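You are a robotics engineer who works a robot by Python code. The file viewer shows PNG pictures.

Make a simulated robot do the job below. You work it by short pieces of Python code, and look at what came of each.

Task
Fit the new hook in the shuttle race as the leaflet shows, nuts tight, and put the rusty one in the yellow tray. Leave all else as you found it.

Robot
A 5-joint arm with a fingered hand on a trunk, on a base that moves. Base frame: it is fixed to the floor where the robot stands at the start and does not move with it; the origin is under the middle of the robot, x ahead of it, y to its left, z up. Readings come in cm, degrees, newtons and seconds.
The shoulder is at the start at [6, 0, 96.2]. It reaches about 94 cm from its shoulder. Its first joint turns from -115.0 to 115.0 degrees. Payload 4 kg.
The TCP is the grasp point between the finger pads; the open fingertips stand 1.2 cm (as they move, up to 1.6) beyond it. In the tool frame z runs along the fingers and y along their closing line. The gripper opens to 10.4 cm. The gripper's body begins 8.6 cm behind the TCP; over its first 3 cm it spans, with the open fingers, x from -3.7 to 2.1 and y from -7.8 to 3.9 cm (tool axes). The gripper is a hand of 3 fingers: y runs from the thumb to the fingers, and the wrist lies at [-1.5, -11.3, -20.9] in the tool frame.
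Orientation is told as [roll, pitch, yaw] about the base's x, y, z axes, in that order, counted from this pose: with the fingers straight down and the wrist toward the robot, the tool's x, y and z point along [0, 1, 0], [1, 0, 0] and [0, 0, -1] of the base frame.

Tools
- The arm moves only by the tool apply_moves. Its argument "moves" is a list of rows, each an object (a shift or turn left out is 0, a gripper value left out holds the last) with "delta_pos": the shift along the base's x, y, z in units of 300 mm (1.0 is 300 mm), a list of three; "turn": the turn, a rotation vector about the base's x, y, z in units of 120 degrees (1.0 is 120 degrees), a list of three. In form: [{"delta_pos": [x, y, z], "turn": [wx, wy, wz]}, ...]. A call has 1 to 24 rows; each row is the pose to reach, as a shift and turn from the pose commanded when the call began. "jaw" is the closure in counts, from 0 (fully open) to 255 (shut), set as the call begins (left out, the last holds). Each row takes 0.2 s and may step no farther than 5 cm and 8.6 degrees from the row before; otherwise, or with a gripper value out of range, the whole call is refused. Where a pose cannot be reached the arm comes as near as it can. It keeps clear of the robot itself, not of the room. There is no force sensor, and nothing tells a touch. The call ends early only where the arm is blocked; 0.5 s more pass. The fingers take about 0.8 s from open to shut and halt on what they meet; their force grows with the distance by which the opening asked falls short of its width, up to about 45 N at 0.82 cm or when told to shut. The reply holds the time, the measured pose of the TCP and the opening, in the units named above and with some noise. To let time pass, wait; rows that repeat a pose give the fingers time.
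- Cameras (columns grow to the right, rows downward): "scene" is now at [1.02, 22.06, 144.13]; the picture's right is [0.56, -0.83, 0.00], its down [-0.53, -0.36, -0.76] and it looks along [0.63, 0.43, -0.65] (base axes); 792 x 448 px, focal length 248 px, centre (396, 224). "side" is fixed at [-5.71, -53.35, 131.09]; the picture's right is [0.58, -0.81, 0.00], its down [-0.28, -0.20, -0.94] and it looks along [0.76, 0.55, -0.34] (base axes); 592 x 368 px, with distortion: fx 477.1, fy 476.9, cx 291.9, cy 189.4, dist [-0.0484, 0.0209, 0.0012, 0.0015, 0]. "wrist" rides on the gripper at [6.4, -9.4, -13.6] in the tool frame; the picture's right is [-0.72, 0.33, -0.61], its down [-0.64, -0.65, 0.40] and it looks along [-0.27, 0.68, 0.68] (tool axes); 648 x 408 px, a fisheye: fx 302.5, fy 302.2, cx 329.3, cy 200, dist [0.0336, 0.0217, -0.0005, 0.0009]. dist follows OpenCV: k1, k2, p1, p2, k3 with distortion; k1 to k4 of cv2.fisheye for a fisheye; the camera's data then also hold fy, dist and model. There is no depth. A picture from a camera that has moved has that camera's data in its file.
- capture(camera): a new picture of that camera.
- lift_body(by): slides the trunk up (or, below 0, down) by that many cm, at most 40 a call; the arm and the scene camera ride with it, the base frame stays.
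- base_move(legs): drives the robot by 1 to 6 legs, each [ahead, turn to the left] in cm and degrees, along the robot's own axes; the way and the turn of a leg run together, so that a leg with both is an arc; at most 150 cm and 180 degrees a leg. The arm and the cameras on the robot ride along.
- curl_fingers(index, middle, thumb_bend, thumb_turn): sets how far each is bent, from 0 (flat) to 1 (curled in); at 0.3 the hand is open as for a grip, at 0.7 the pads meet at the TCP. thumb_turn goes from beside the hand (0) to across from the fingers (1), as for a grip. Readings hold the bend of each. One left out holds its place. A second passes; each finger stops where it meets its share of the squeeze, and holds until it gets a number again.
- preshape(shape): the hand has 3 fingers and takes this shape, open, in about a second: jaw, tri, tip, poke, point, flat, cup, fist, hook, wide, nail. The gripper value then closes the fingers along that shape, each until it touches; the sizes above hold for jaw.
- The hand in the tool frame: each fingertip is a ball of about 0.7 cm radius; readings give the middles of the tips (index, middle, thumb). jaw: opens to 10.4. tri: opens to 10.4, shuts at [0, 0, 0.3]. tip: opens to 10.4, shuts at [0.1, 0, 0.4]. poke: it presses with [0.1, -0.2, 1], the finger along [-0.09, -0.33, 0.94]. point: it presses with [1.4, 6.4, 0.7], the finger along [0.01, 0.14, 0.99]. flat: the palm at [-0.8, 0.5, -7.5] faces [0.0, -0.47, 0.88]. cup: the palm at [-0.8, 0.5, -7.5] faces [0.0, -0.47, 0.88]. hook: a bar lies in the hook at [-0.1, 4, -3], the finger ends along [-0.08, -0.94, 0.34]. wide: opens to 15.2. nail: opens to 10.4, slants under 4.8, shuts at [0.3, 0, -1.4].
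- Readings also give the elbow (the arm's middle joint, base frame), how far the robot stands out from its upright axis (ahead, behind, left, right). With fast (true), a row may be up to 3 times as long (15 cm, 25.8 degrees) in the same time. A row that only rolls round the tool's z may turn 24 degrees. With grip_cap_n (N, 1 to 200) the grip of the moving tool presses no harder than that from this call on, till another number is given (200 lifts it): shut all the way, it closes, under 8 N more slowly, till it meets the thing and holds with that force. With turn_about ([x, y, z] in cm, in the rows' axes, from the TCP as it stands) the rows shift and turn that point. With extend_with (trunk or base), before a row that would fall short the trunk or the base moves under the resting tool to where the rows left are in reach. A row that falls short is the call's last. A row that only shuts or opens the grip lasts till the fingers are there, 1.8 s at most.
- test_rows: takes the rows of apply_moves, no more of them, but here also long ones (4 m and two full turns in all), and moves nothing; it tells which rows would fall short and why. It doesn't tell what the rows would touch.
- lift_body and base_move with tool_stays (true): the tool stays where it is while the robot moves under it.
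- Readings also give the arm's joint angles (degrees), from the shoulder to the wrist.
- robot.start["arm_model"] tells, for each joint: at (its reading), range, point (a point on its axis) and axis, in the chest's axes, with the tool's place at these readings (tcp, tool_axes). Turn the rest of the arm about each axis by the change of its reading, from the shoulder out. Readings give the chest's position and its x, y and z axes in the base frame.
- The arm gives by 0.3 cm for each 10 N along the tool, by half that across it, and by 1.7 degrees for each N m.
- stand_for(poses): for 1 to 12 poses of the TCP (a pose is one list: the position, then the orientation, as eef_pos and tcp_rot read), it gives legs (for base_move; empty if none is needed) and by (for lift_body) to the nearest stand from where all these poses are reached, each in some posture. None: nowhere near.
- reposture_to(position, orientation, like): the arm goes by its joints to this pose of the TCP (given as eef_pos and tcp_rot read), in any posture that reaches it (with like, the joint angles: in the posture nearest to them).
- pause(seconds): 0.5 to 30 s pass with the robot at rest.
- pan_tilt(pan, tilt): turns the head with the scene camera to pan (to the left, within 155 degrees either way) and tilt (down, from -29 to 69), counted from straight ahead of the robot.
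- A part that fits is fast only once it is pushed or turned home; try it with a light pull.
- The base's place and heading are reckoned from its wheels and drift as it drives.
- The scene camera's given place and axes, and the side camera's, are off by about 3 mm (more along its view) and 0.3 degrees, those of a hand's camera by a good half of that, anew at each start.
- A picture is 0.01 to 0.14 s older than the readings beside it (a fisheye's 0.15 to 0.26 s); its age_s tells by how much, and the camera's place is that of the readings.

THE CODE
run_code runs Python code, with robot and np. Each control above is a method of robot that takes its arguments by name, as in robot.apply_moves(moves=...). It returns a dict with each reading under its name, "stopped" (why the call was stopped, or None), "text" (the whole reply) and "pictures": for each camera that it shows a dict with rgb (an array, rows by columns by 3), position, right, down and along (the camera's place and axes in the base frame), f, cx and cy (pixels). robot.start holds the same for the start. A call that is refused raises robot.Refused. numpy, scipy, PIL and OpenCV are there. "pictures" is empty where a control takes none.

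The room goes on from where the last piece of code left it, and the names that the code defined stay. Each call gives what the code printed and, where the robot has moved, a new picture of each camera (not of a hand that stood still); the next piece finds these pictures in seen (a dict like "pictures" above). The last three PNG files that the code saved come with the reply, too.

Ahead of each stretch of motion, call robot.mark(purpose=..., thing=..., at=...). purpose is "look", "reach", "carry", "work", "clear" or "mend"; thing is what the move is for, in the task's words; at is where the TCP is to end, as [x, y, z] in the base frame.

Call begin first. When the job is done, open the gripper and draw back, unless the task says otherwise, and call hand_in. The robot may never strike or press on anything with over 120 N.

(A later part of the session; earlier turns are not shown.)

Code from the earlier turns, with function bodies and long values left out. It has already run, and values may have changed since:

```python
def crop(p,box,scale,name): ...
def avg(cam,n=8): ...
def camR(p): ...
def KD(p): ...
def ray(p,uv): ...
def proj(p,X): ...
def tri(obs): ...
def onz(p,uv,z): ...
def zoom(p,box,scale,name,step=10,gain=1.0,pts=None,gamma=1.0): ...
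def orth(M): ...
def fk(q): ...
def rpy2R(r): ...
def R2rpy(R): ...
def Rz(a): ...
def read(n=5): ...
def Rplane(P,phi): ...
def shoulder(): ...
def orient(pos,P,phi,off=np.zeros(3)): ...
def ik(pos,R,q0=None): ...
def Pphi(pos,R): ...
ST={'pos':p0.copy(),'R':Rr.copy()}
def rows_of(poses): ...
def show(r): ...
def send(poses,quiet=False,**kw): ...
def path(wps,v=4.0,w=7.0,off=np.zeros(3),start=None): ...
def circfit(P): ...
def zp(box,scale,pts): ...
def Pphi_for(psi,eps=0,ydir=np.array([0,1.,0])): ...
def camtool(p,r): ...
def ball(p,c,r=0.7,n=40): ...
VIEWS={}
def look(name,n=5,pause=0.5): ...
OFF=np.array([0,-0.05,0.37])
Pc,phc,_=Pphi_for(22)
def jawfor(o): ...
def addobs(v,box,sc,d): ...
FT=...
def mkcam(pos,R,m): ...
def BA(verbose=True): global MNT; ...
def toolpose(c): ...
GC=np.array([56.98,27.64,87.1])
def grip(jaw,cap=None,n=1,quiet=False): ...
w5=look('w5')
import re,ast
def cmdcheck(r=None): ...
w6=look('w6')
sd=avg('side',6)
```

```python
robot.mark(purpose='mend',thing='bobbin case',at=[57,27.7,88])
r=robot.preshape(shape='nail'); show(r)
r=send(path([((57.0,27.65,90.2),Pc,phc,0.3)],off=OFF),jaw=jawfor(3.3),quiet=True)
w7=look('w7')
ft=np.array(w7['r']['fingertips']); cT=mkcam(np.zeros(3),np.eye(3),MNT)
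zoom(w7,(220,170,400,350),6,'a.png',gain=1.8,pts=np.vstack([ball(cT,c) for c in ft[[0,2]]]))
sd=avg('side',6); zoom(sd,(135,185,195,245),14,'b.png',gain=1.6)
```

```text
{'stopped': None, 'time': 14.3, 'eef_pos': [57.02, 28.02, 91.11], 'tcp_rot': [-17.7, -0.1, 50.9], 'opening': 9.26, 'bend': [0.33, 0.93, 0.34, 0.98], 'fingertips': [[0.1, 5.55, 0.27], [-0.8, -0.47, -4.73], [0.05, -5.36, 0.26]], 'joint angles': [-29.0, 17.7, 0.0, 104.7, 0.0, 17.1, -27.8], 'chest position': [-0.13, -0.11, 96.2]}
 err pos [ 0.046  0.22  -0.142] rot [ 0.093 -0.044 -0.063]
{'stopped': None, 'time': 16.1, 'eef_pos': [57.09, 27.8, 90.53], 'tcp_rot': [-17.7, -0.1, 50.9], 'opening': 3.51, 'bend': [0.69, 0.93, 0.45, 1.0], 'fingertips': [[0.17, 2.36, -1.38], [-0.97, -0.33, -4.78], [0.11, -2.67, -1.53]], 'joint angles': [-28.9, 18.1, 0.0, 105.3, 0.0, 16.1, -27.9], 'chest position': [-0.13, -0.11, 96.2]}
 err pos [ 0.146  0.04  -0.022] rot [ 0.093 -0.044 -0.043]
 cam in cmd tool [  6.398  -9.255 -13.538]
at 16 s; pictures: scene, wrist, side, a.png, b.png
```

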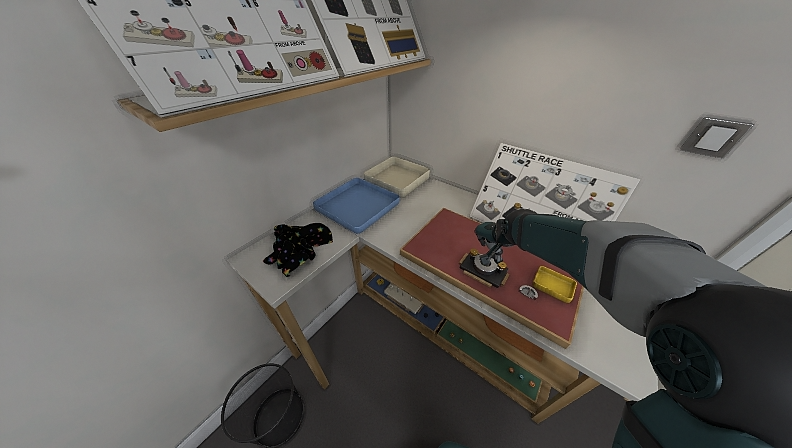

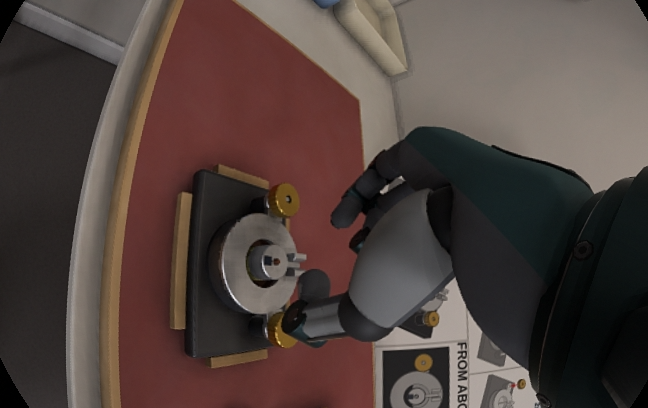

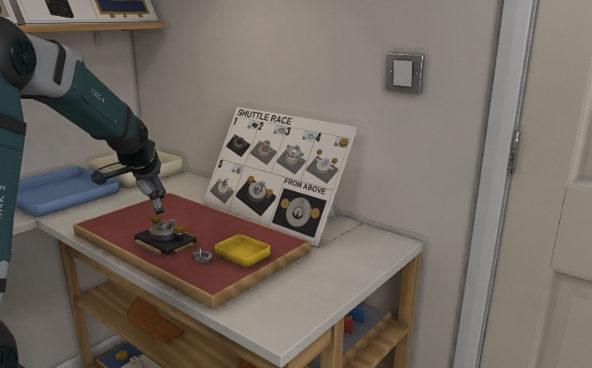

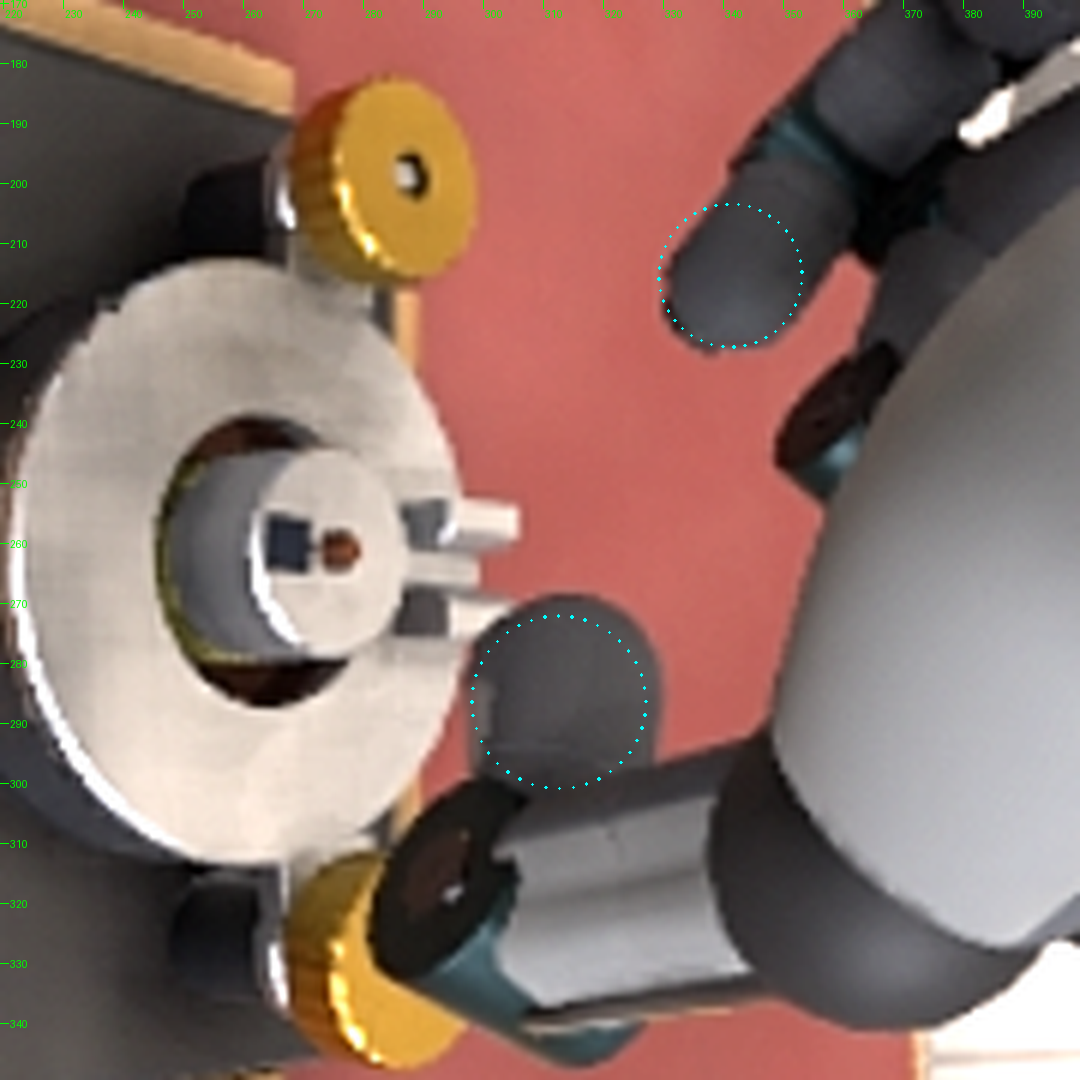

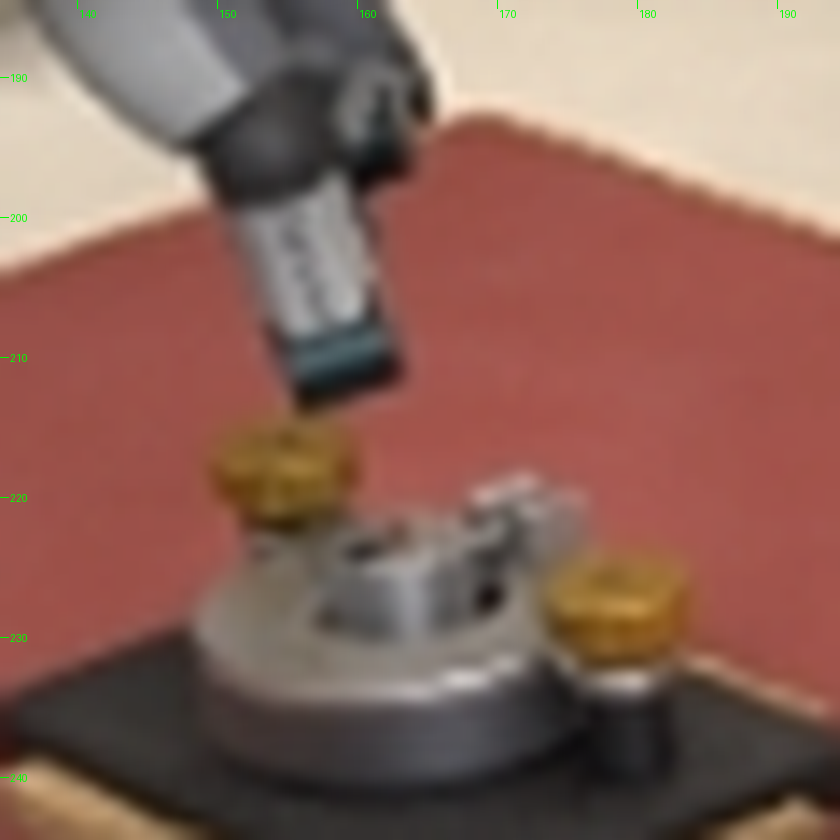

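```python
addobs('w6',(200,170),6,{'nutL':(491,193),'nutR':(491,965),'cL2':(381,92)})
addobs('w7',(220,170),6,{'nutL':(412,176),'fk1':(518,508),'fk2':(518,541),'cL2':(294,71)})
addobs('w3',(165,155),5,{'cL2':(555,131)})
addobs('w4',(180,140),4.5,{'cL':(284,46),'cF1':(114,181),'cF2':(72,888),'cR1':(262,1077),'cR2':(521,1012),'cL2':(513,141)})
FT+= [(np.array([0.17,2.36,-1.38]),zp((220,170),6,(731,281))),(np.array([0.11,-2.67,-1.53]),zp((220,170),6,(566,691)))]
for v in VIEWS: print(v,VIEWS[v]['cmd'][1].T@(VIEWS[v]['position']-VIEWS[v]['cmd'][0]))
BA()
```

```text
w2b [  6.358  -9.202 -13.34 ]
w3 [  6.325  -9.338 -13.431]
w1 [  6.446  -9.245 -13.43 ]
w4 [  6.345  -9.168 -13.846]
w5 [  6.311  -9.078 -13.563]
w6 [  6.313  -9.246 -13.532]
w7 [  6.398  -9.255 -13.538]
mount [-0.309 -0.039  0.189 -0.118  0.067 -0.087] sd [0.099 0.127 0.149 0.227 0.194 0.213] rms 0.5985862655379337
w1 [ 0.09  -0.144 -0.109 -0.096  0.117  0.06 ]
w2b [-0.034 -0.038 -0.018  0.019  0.004 -0.056]
w3 [ 0.012 -0.044 -0.014 -0.1   -0.032 -0.008]
w4 [ 0.058  0.042  0.236 -0.121 -0.007 -0.068]
w6 [-0.008  0.075  0.006  0.075 -0.     0.014]
w7 [ 0.015  0.042  0.036  0.024 -0.002  0.033]
cB1 [62.534 31.621 83.389] [0.309 0.137 0.314]
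cB2 [61.914 22.843 83.41 ] [0.288 0.083 0.305]
cF1 [52.189 32.182 83.418] [0.188 0.13  0.292]
cF2 [51.577 23.472 83.5  ] [0.176 0.076 0.278]
cL [54.995 34.847 83.381] [0.218 0.163 0.29 ]
cL2 [60.363 34.691 83.061] [0.454 0.232 0.473]
cR1 [54.011 20.582 83.607] [0.194 0.094 0.279]
cR2 [59.384 20.104 83.198] [0.577 0.245 0.605]
case [57.062 27.526 87.217] [0.219 0.072 0.227]
fk1 [60.287 28.163 87.028] [0.255 0.077 0.229]
fk2 [60.16  27.743 87.11 ] [0.254 0.075 0.229]
fk3 [60.279 26.936 86.97 ] [0.254 0.072 0.232]
latch [56.354 27.569 87.202] [0.212 0.073 0.227]
nutL [58.291 31.918 87.34 ] [0.238 0.112 0.227]
nutR [57.716 23.068 87.378] [0.223 0.072 0.227]
ft res [-0.619  0.503 -0.044 -0.845  1.101 -0.673 -0.504  0.578  0.013 -1.089 -1.133  1.797]
at 16 s; pictures: none, as the robot has not moved
```

```python
OFFN=np.array([0.14,-0.15,-1.46])
Pc,phc,_=Pphi_for(20)
GC=np.array([57.0,27.55,87.05])
r=send(path([(GC+[0,0,1.5],Pc,phc,1.6),(GC,Pc,phc,0.6)],off=OFFN),quiet=True)
w8=look('w8')
ft=np.array(w8['r']['fingertips']); cT=mkcam(np.zeros(3),np.eye(3),MNT)
zoom(w8,(250,150,400,350),5.5,'a.png',gain=1.6)
sd=avg('side',6); zoom(sd,(135,195,195,255),14,'b.png',gain=1.6)
```

```text
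{'stopped': None, 'time': 18.2, 'eef_pos': [57.63, 27.6, 85.69], 'tcp_rot': [-16.0, -0.1, 48.2], 'opening': 3.34, 'bend': [0.69, 0.93, 0.5, 1.0], 'fingertips': [[0.17, 2.36, -1.38], [-0.82, -0.35, -4.69], [0.24, -2.49, -1.48]], 'joint angles': [-28.2, 22.9, 0.0, 106.9, 0.0, 10.3, -25.5], 'chest position': [-0.14, -0.12, 96.2]}
 err pos [0.132 0.296 0.006] rot [ 0.02  -0.128  0.082]
 cam in cmd tool [  6.426  -9.214 -13.547]
at 18 s; pictures: scene, wrist, side, a.png, b.png
```

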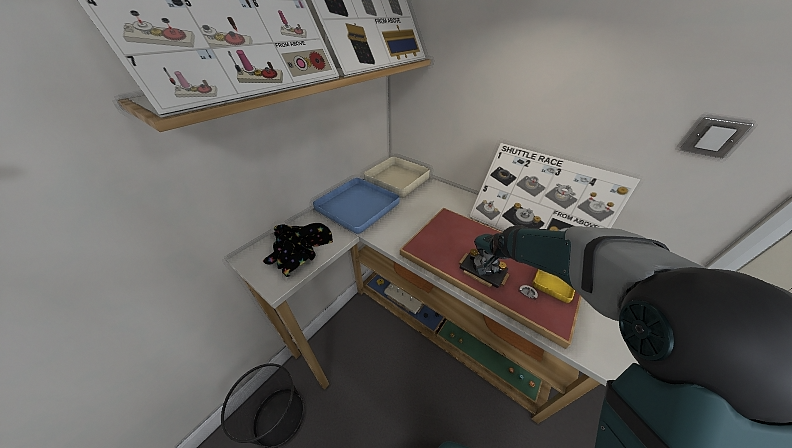

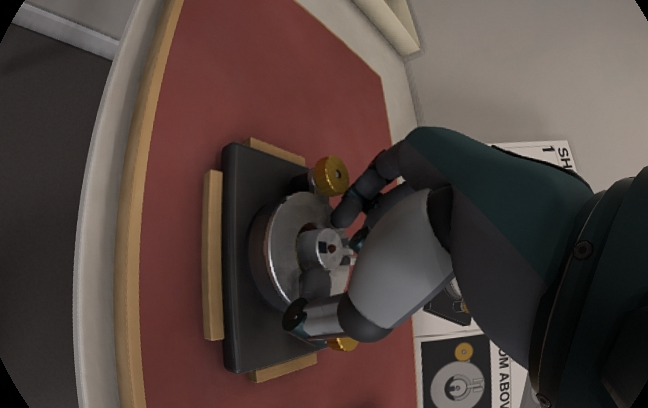

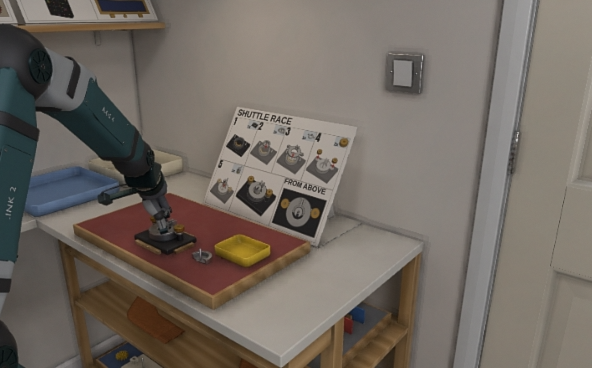

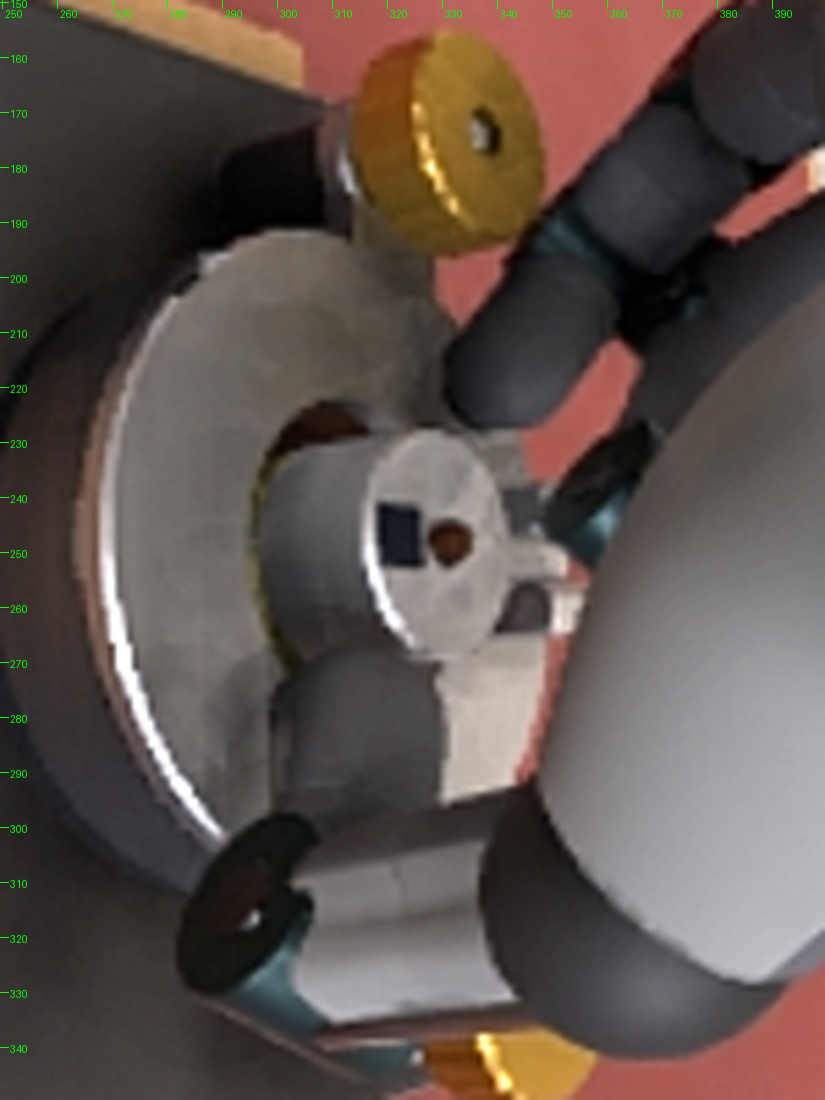

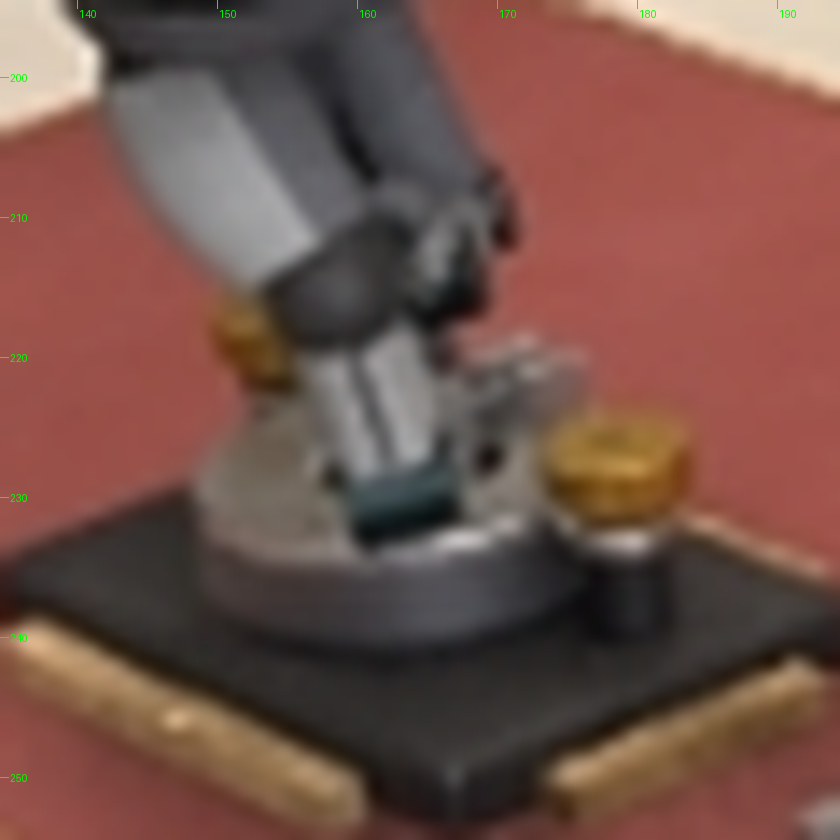

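```python
GC=np.array([57.0,27.52,86.83])
r=send(path([(GC,Pc,phc,0.6)],off=OFFN),quiet=True)
w9=look('w9')
zoom(w9,(250,150,400,350),5.5,'a.png',gain=1.6)
```

```text
{'stopped': None, 'time': 19.1, 'eef_pos': [57.59, 27.48, 85.77], 'tcp_rot': [-16.1, -0.3, 48.1], 'opening': 3.42, 'bend': [0.69, 0.93, 0.5, 1.0], 'fingertips': [[0.17, 2.36, -1.38], [-0.82, -0.35, -4.69], [0.24, -2.49, -1.48]], 'joint angles': [-28.2, 22.8, 0.0, 107.1, 0.0, 9.9, -25.4], 'chest position': [-0.15, -0.12, 96.21]}
 err pos [0.092 0.206 0.306] rot [ 0.102 -0.336  0.008]
 cam in cmd tool [  6.327  -9.135 -13.81 ]
at 19 s; pictures: scene, wrist, side, a.png
```

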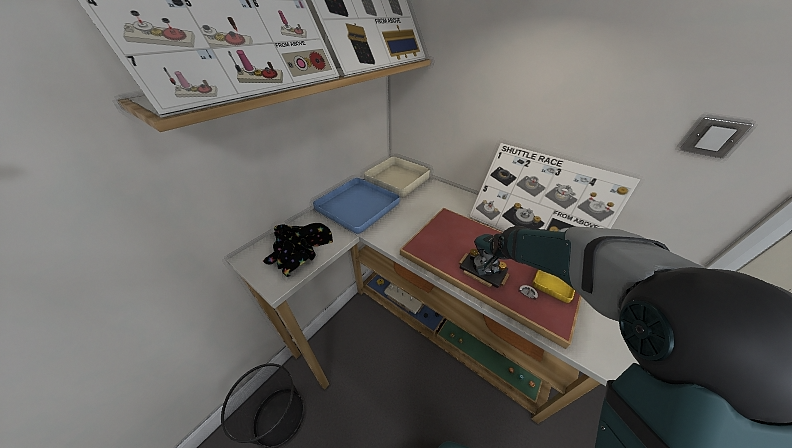

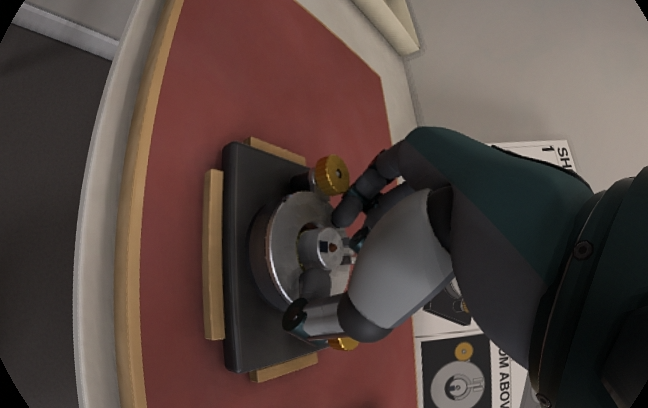

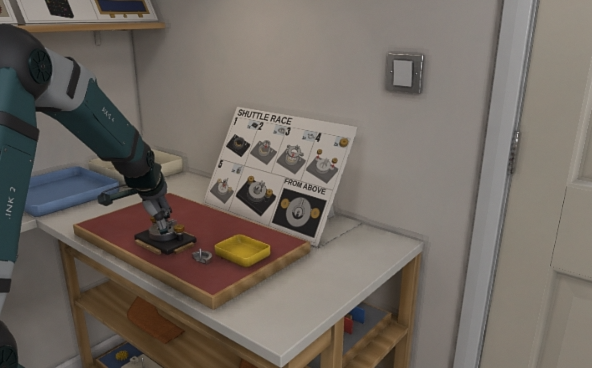

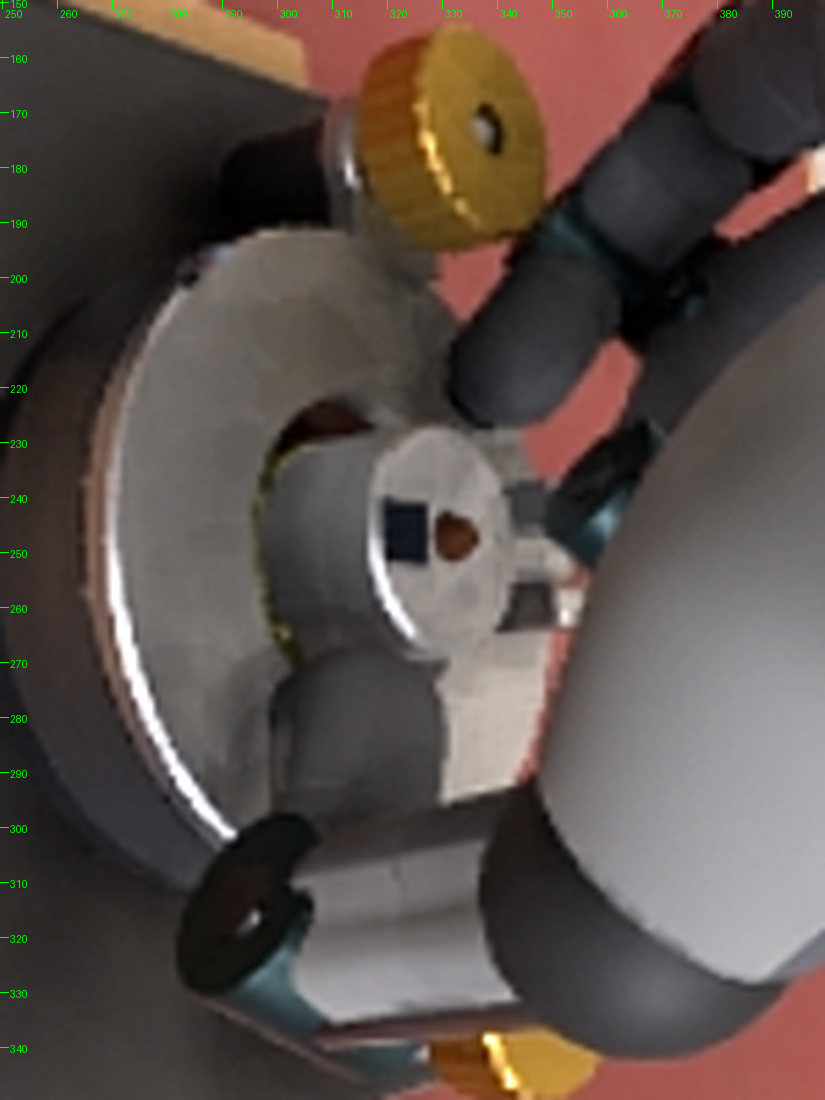

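```python
GC=np.array([56.96,27.54,87.02])
r=send(path([(GC,Pc,phc,0.6)],off=OFFN),quiet=True)
r=grip(255,20)
w10=look('w10')
zoom(w10,(250,150,400,350),5.5,'a.png',gain=1.6)
```

```text
{'stopped': None, 'time': 21.3, 'eef_pos': [57.5, 27.41, 85.69], 'tcp_rot': [-16.1, 0.1, 48.3], 'opening': 1.75, 'bend': [0.73, 0.96, 0.5, 1.0], 'fingertips': [[0.34, 1.5, -1.41], [-0.98, -0.39, -5.16], [0.18, -1.83, -1.54]], 'joint angles': [-28.1, 22.8, 0.0, 107.0, 0.0, 10.4, -25.6], 'chest position': [-0.15, -0.12, 96.2]}
 err pos [0.041 0.115 0.036] rot [-0.196 -0.069  0.172]
{'stopped': None, 'time': 21.8, 'eef_pos': [57.5, 27.4, 85.69], 'tcp_rot': [-16.1, 0.1, 48.3], 'opening': 1.73, 'bend': [0.73, 1.0, 0.5, 1.0], 'fingertips': [[0.34, 1.5, -1.41], [-0.81, -0.39, -5.69], [0.23, -1.68, -1.54]], 'joint angles': [-28.1, 22.8, 0.0, 107.0, 0.0, 10.3, -25.6], 'chest position': [-0.14, -0.13, 96.2]}
 err pos [0.041 0.105 0.036] rot [-0.196 -0.069  0.172]
 cam in cmd tool [  6.307  -9.217 -13.659]
at 22 s; pictures: scene, wrist, side, a.png
```

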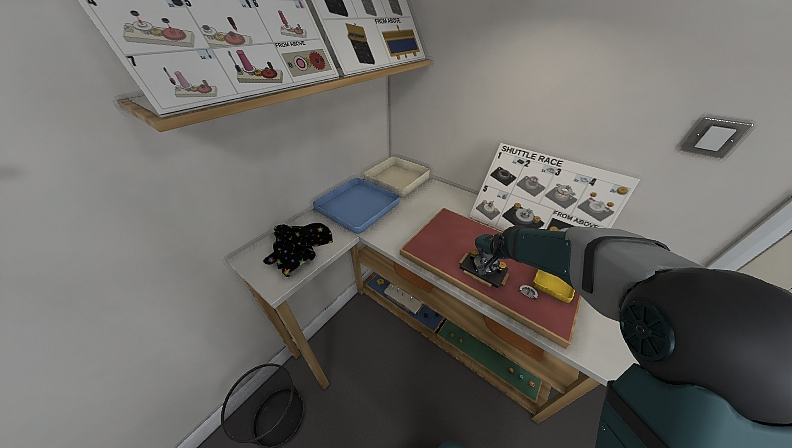

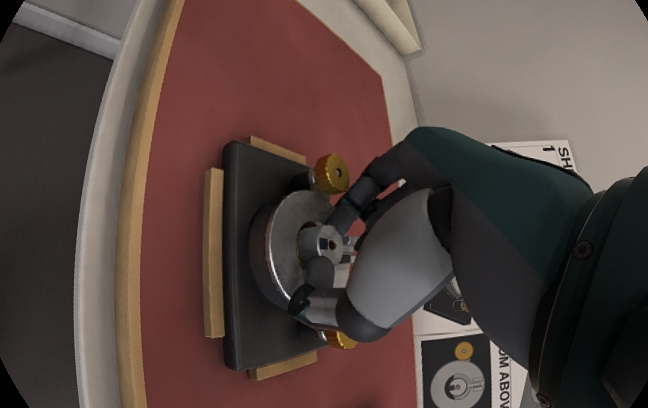

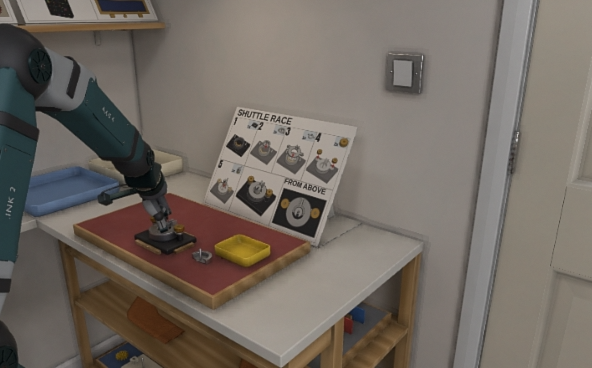

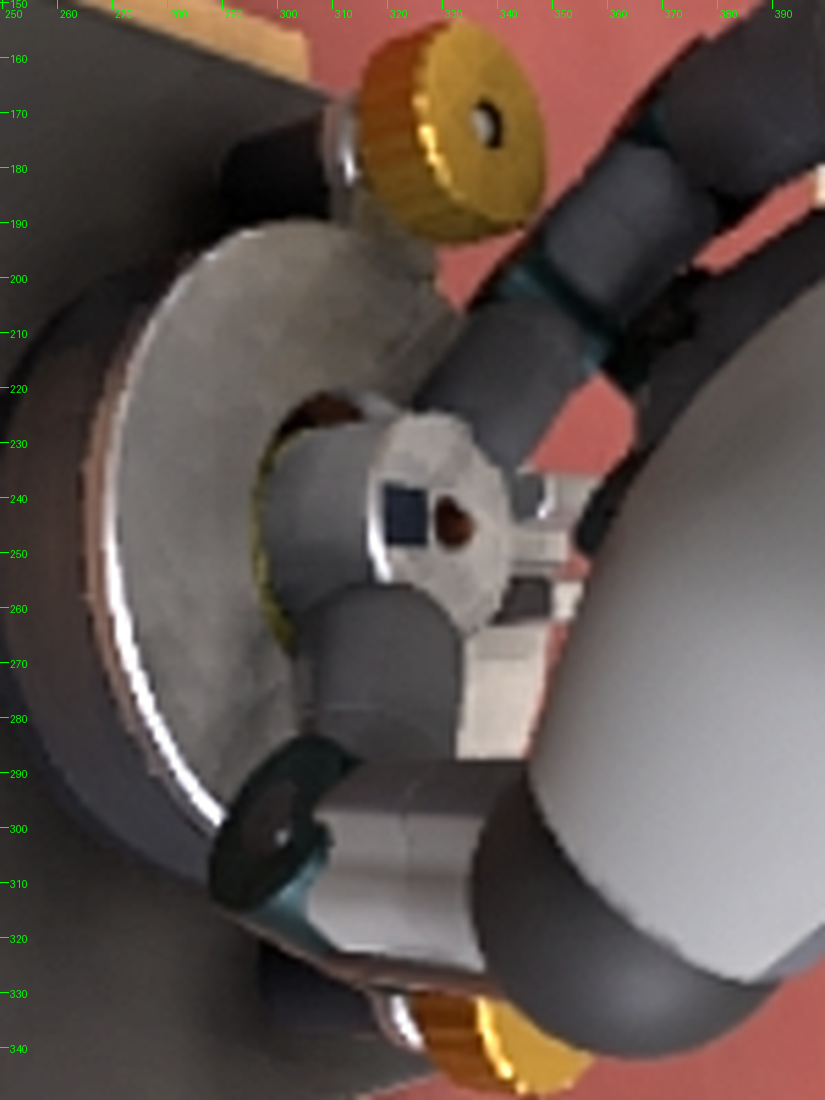

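```python
robot.mark(purpose='carry',thing='bobbin case',at=[66,39,84.5])
r=send(path([(GC+[0,0,0.8],Pc,phc,0.2)],off=OFFN),quiet=True)
w11=look('w11')
zoom(w11,(250,150,400,350),5.5,'a.png',gain=1.6)
sd=avg('side',6); zoom(sd,(135,195,195,255),14,'b.png',gain=1.6)
```

```text
{'stopped': None, 'time': 23.4, 'eef_pos': [57.58, 27.37, 86.37], 'tcp_rot': [-16.1, 0.1, 48.3], 'opening': 1.39, 'bend': [0.73, 1.0, 0.5, 1.0], 'fingertips': [[0.34, 1.4, -1.33], [-0.83, -0.21, -5.88], [0.2, -1.7, -1.47]], 'joint angles': [-28.2, 22.2, 0.0, 106.5, 0.0, 11.5, -25.6], 'chest position': [-0.13, -0.12, 96.2]}
 err pos [ 0.121  0.075 -0.084] rot [-0.196 -0.069  0.172]
 cam in cmd tool [  6.367  -9.215 -13.604]
at 23 s; pictures: scene, wrist, side, a.png, b.png
```

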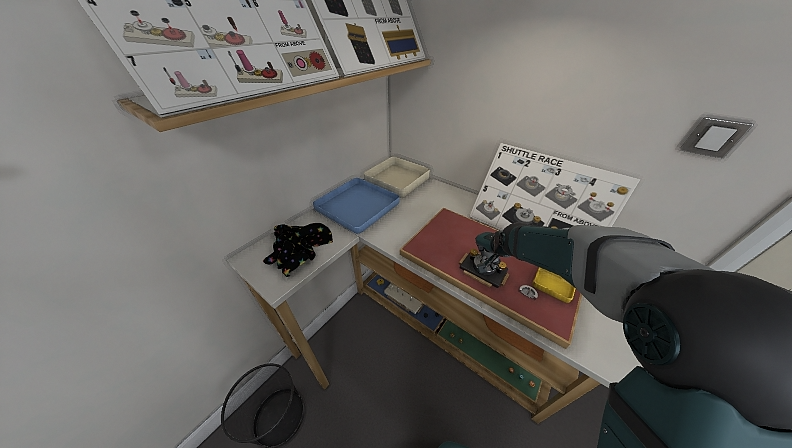

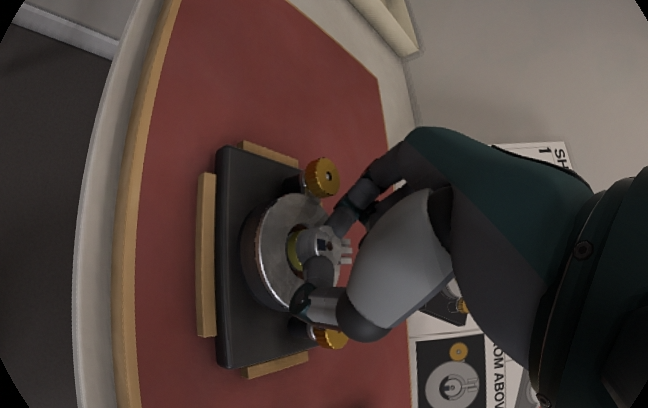

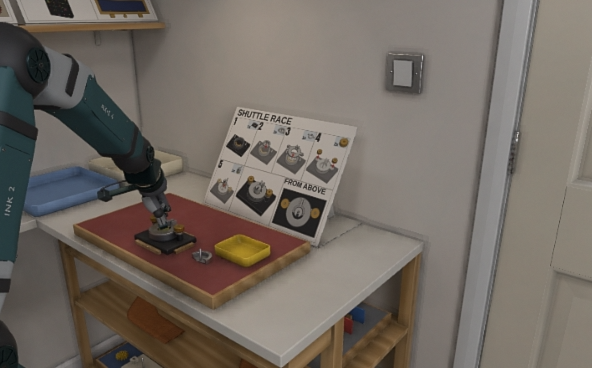

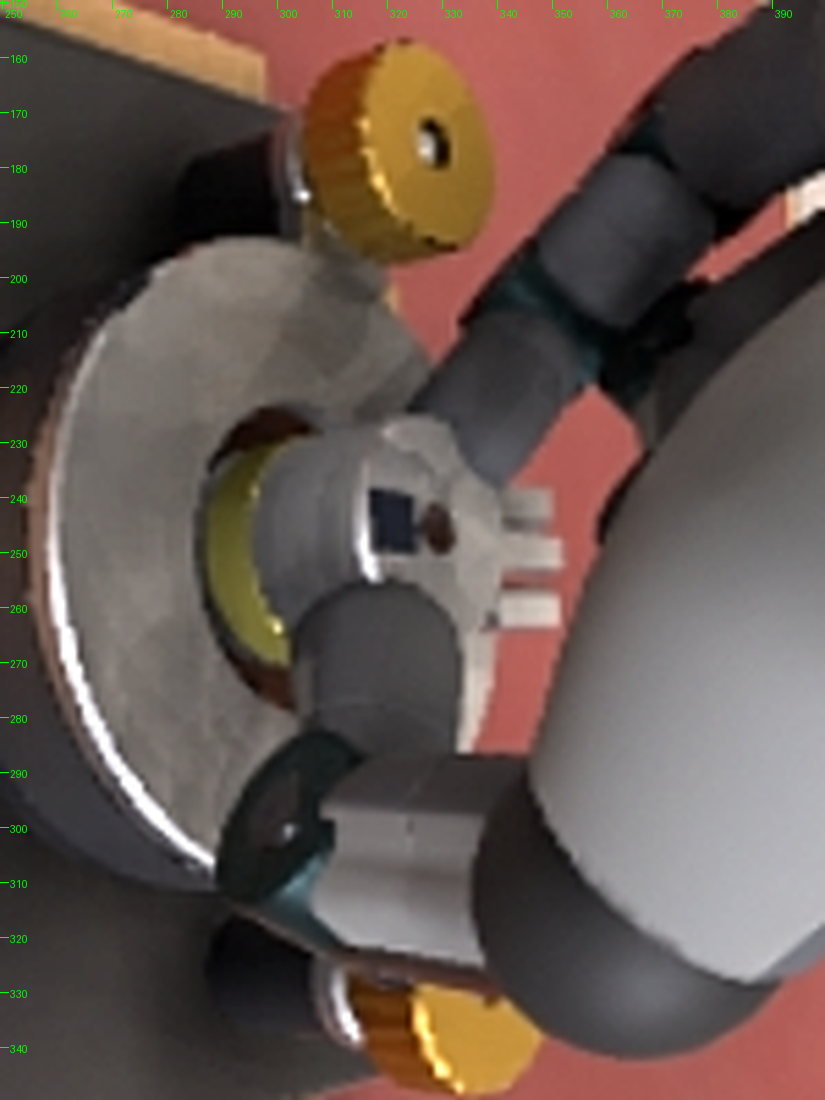

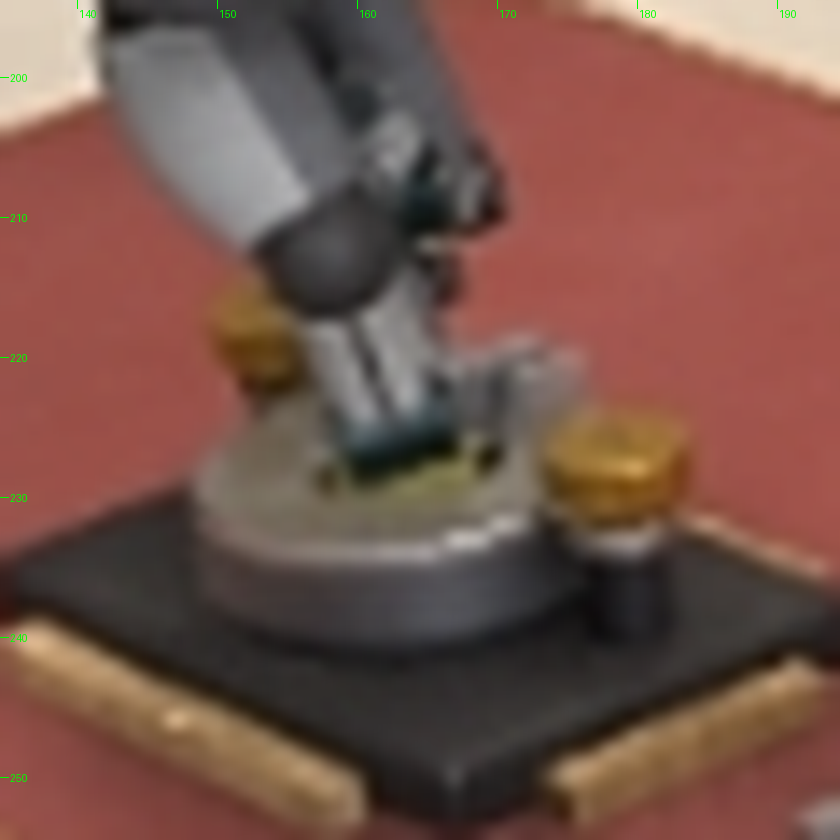

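```python
r=send(path([(GC+[0,0,1.6],Pc,phc,0.27)],off=OFFN),quiet=True,grip_cap_n=10)
w12=look('w12')
zoom(w12,(250,150,400,350),5.5,'a.png',gain=1.6)
sd=avg('side',6); zoom(sd,(135,195,195,255),14,'b.png',gain=1.6)
```

```text
{'stopped': None, 'time': 24.9, 'eef_pos': [57.65, 27.39, 87.18], 'tcp_rot': [-16.1, 0.1, 48.3], 'opening': 1.37, 'bend': [0.73, 1.0, 0.5, 1.0], 'fingertips': [[0.41, 1.38, -1.26], [-0.83, -0.21, -5.88], [0.2, -1.7, -1.47]], 'joint angles': [-28.1, 21.6, 0.0, 106.0, 0.0, 12.7, -25.6], 'chest position': [-0.13, -0.12, 96.2]}
 err pos [ 0.191  0.095 -0.074] rot [-0.196 -0.069  0.172]
 cam in cmd tool [  6.251  -9.244 -13.477]
at 25 s; pictures: scene, wrist, side, a.png, b.png
```

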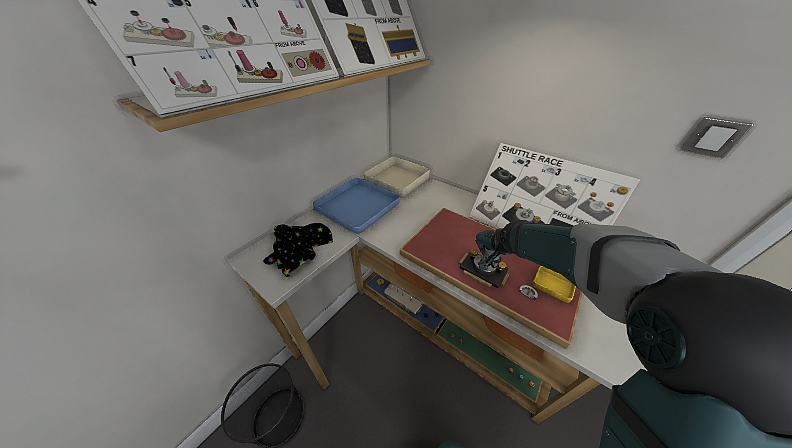

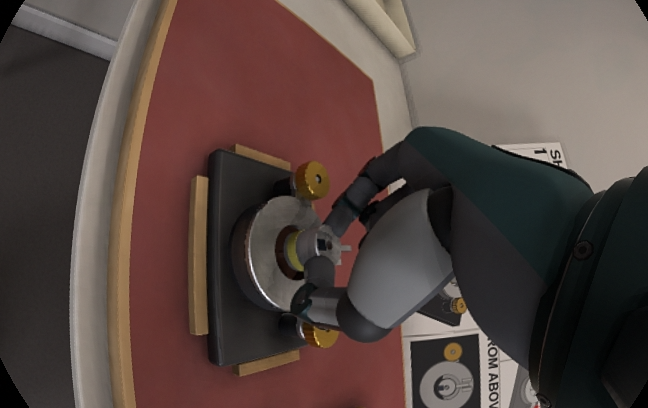

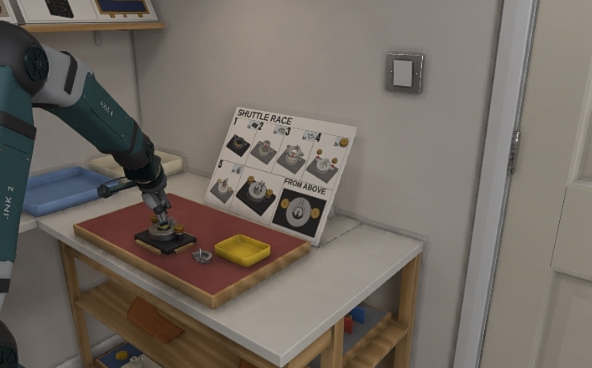

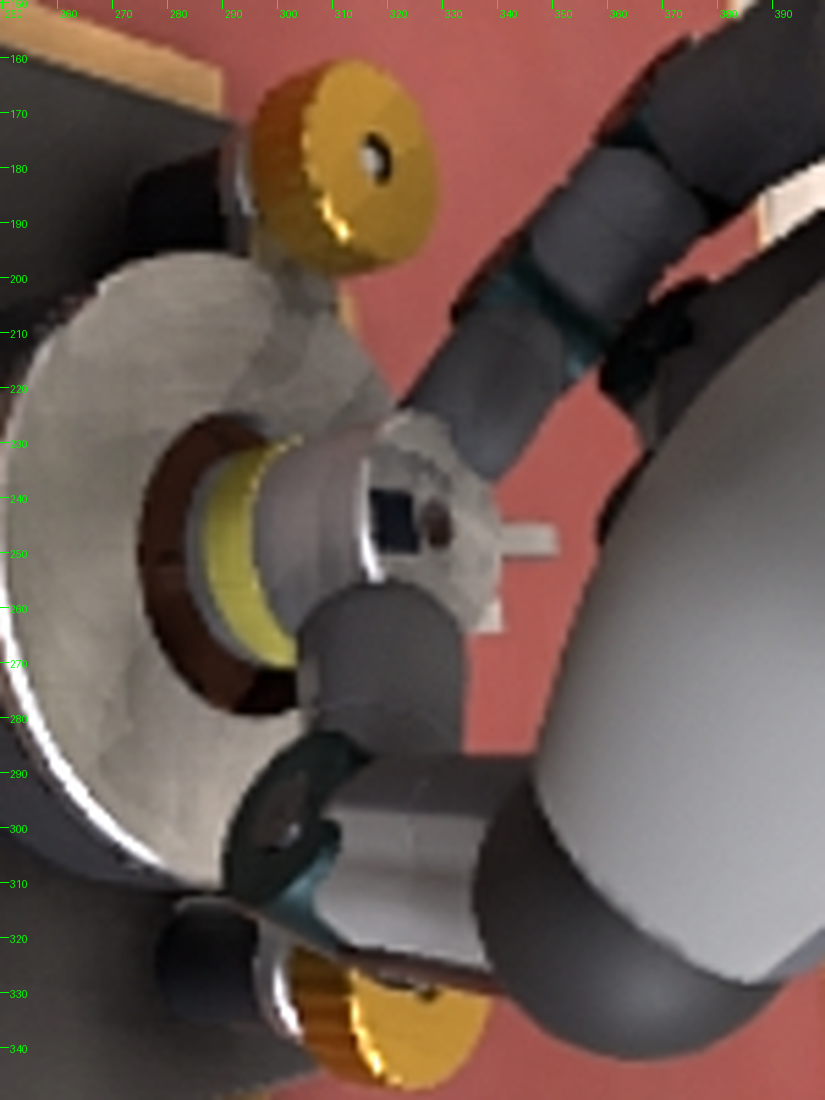

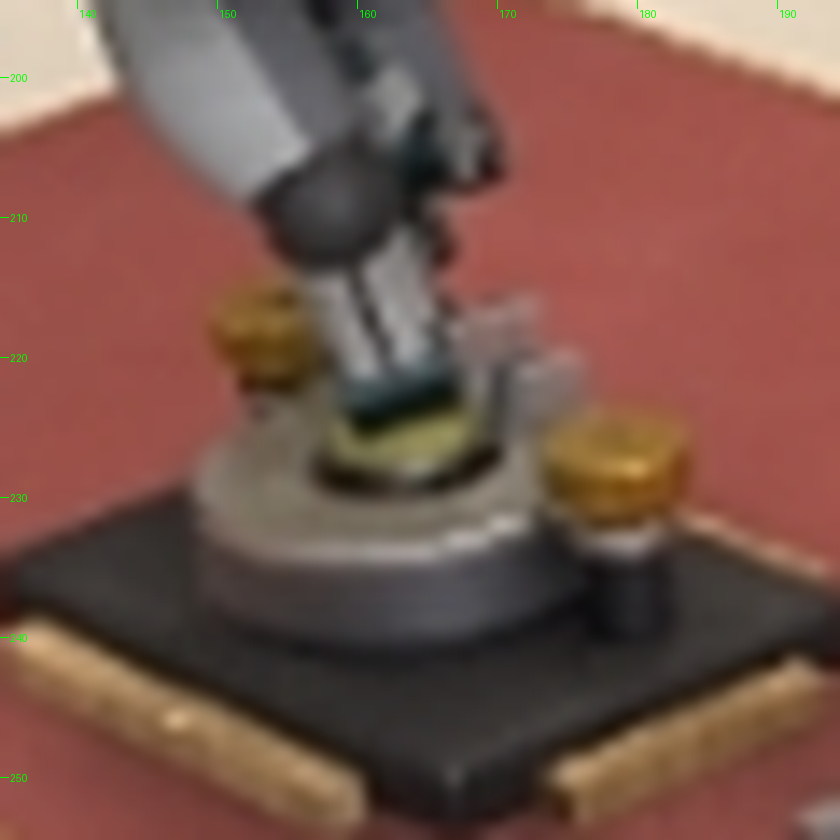

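```python
def camof(p):
    "calibrated camera from the commanded pose"
    return mkcam(p['cmd'][0],p['cmd'][1],MNT)
c=camof(w12); bb=(250,150)
top=onz(c,zp(bb,5.5,(436,523)),87.22-0.17+1.6); print('top',top)
def circle(cx,r,z,n=60): t=np.linspace(0,2*np.pi,n,endpoint=False); return np.c_[cx[0]+r*np.cos(t),cx[1]+r*np.sin(t),np.full(n,z)]
for h in (0,1.4,2.0,2.2,2.4,2.6): print(h,(proj(c,circle(top,1.15,top[2]-h))[:,0].min()-250+.5)*5.5)
PC=np.array([66.0,39.0,0])
r=send(path([(GC+[0,0,3.7],Pc,phc,0.55),(np.array([59,30,91.2]),Pc,phc,1.6),(np.array([64.5,37.5,90.6]),Pc,phc,2.5),(PC+[0,0,88.5],Pc,phc,1.5),(PC+[0,0,85.8],Pc,phc,1.0)],off=OFFN),quiet=True)
w13=look('w13')
zoom(w13,(250,150,400,350),5.5,'a.png',gain=1.6)
sd=avg('side',6); zoom(sd,(125,185,205,255),11,'b.png',gain=1.6)
```

```text
top [56.97  27.692 88.65 ]
0 358.4510698005004
1.4 248.72487517734953
2.0 205.4726593840807
2.2 191.52877725774076
2.4 177.8149147253895
2.6 164.32704715502388
{'stopped': None, 'time': 29.1, 'eef_pos': [66.63, 38.94, 84.23], 'tcp_rot': [-15.9, -0.1, 52.7], 'opening': 1.58, 'bend': [0.73, 1.0, 0.5, 1.0], 'fingertips': [[0.28, 1.4, -1.34], [-0.86, -0.31, -5.71], [0.34, -1.72, -1.47]], 'joint angles': [-32.8, 44.9, 0.0, 72.1, 0.0, 23.2, -25.2], 'chest position': [-0.12, -0.1, 96.2]}
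 err pos [ 0.113  0.144 -0.204] rot [ 0.09  -0.046 -0.102]
 cam in cmd tool [  6.326  -9.167 -13.498]
at 29 s; pictures: scene, wrist, side, a.png, b.png
```

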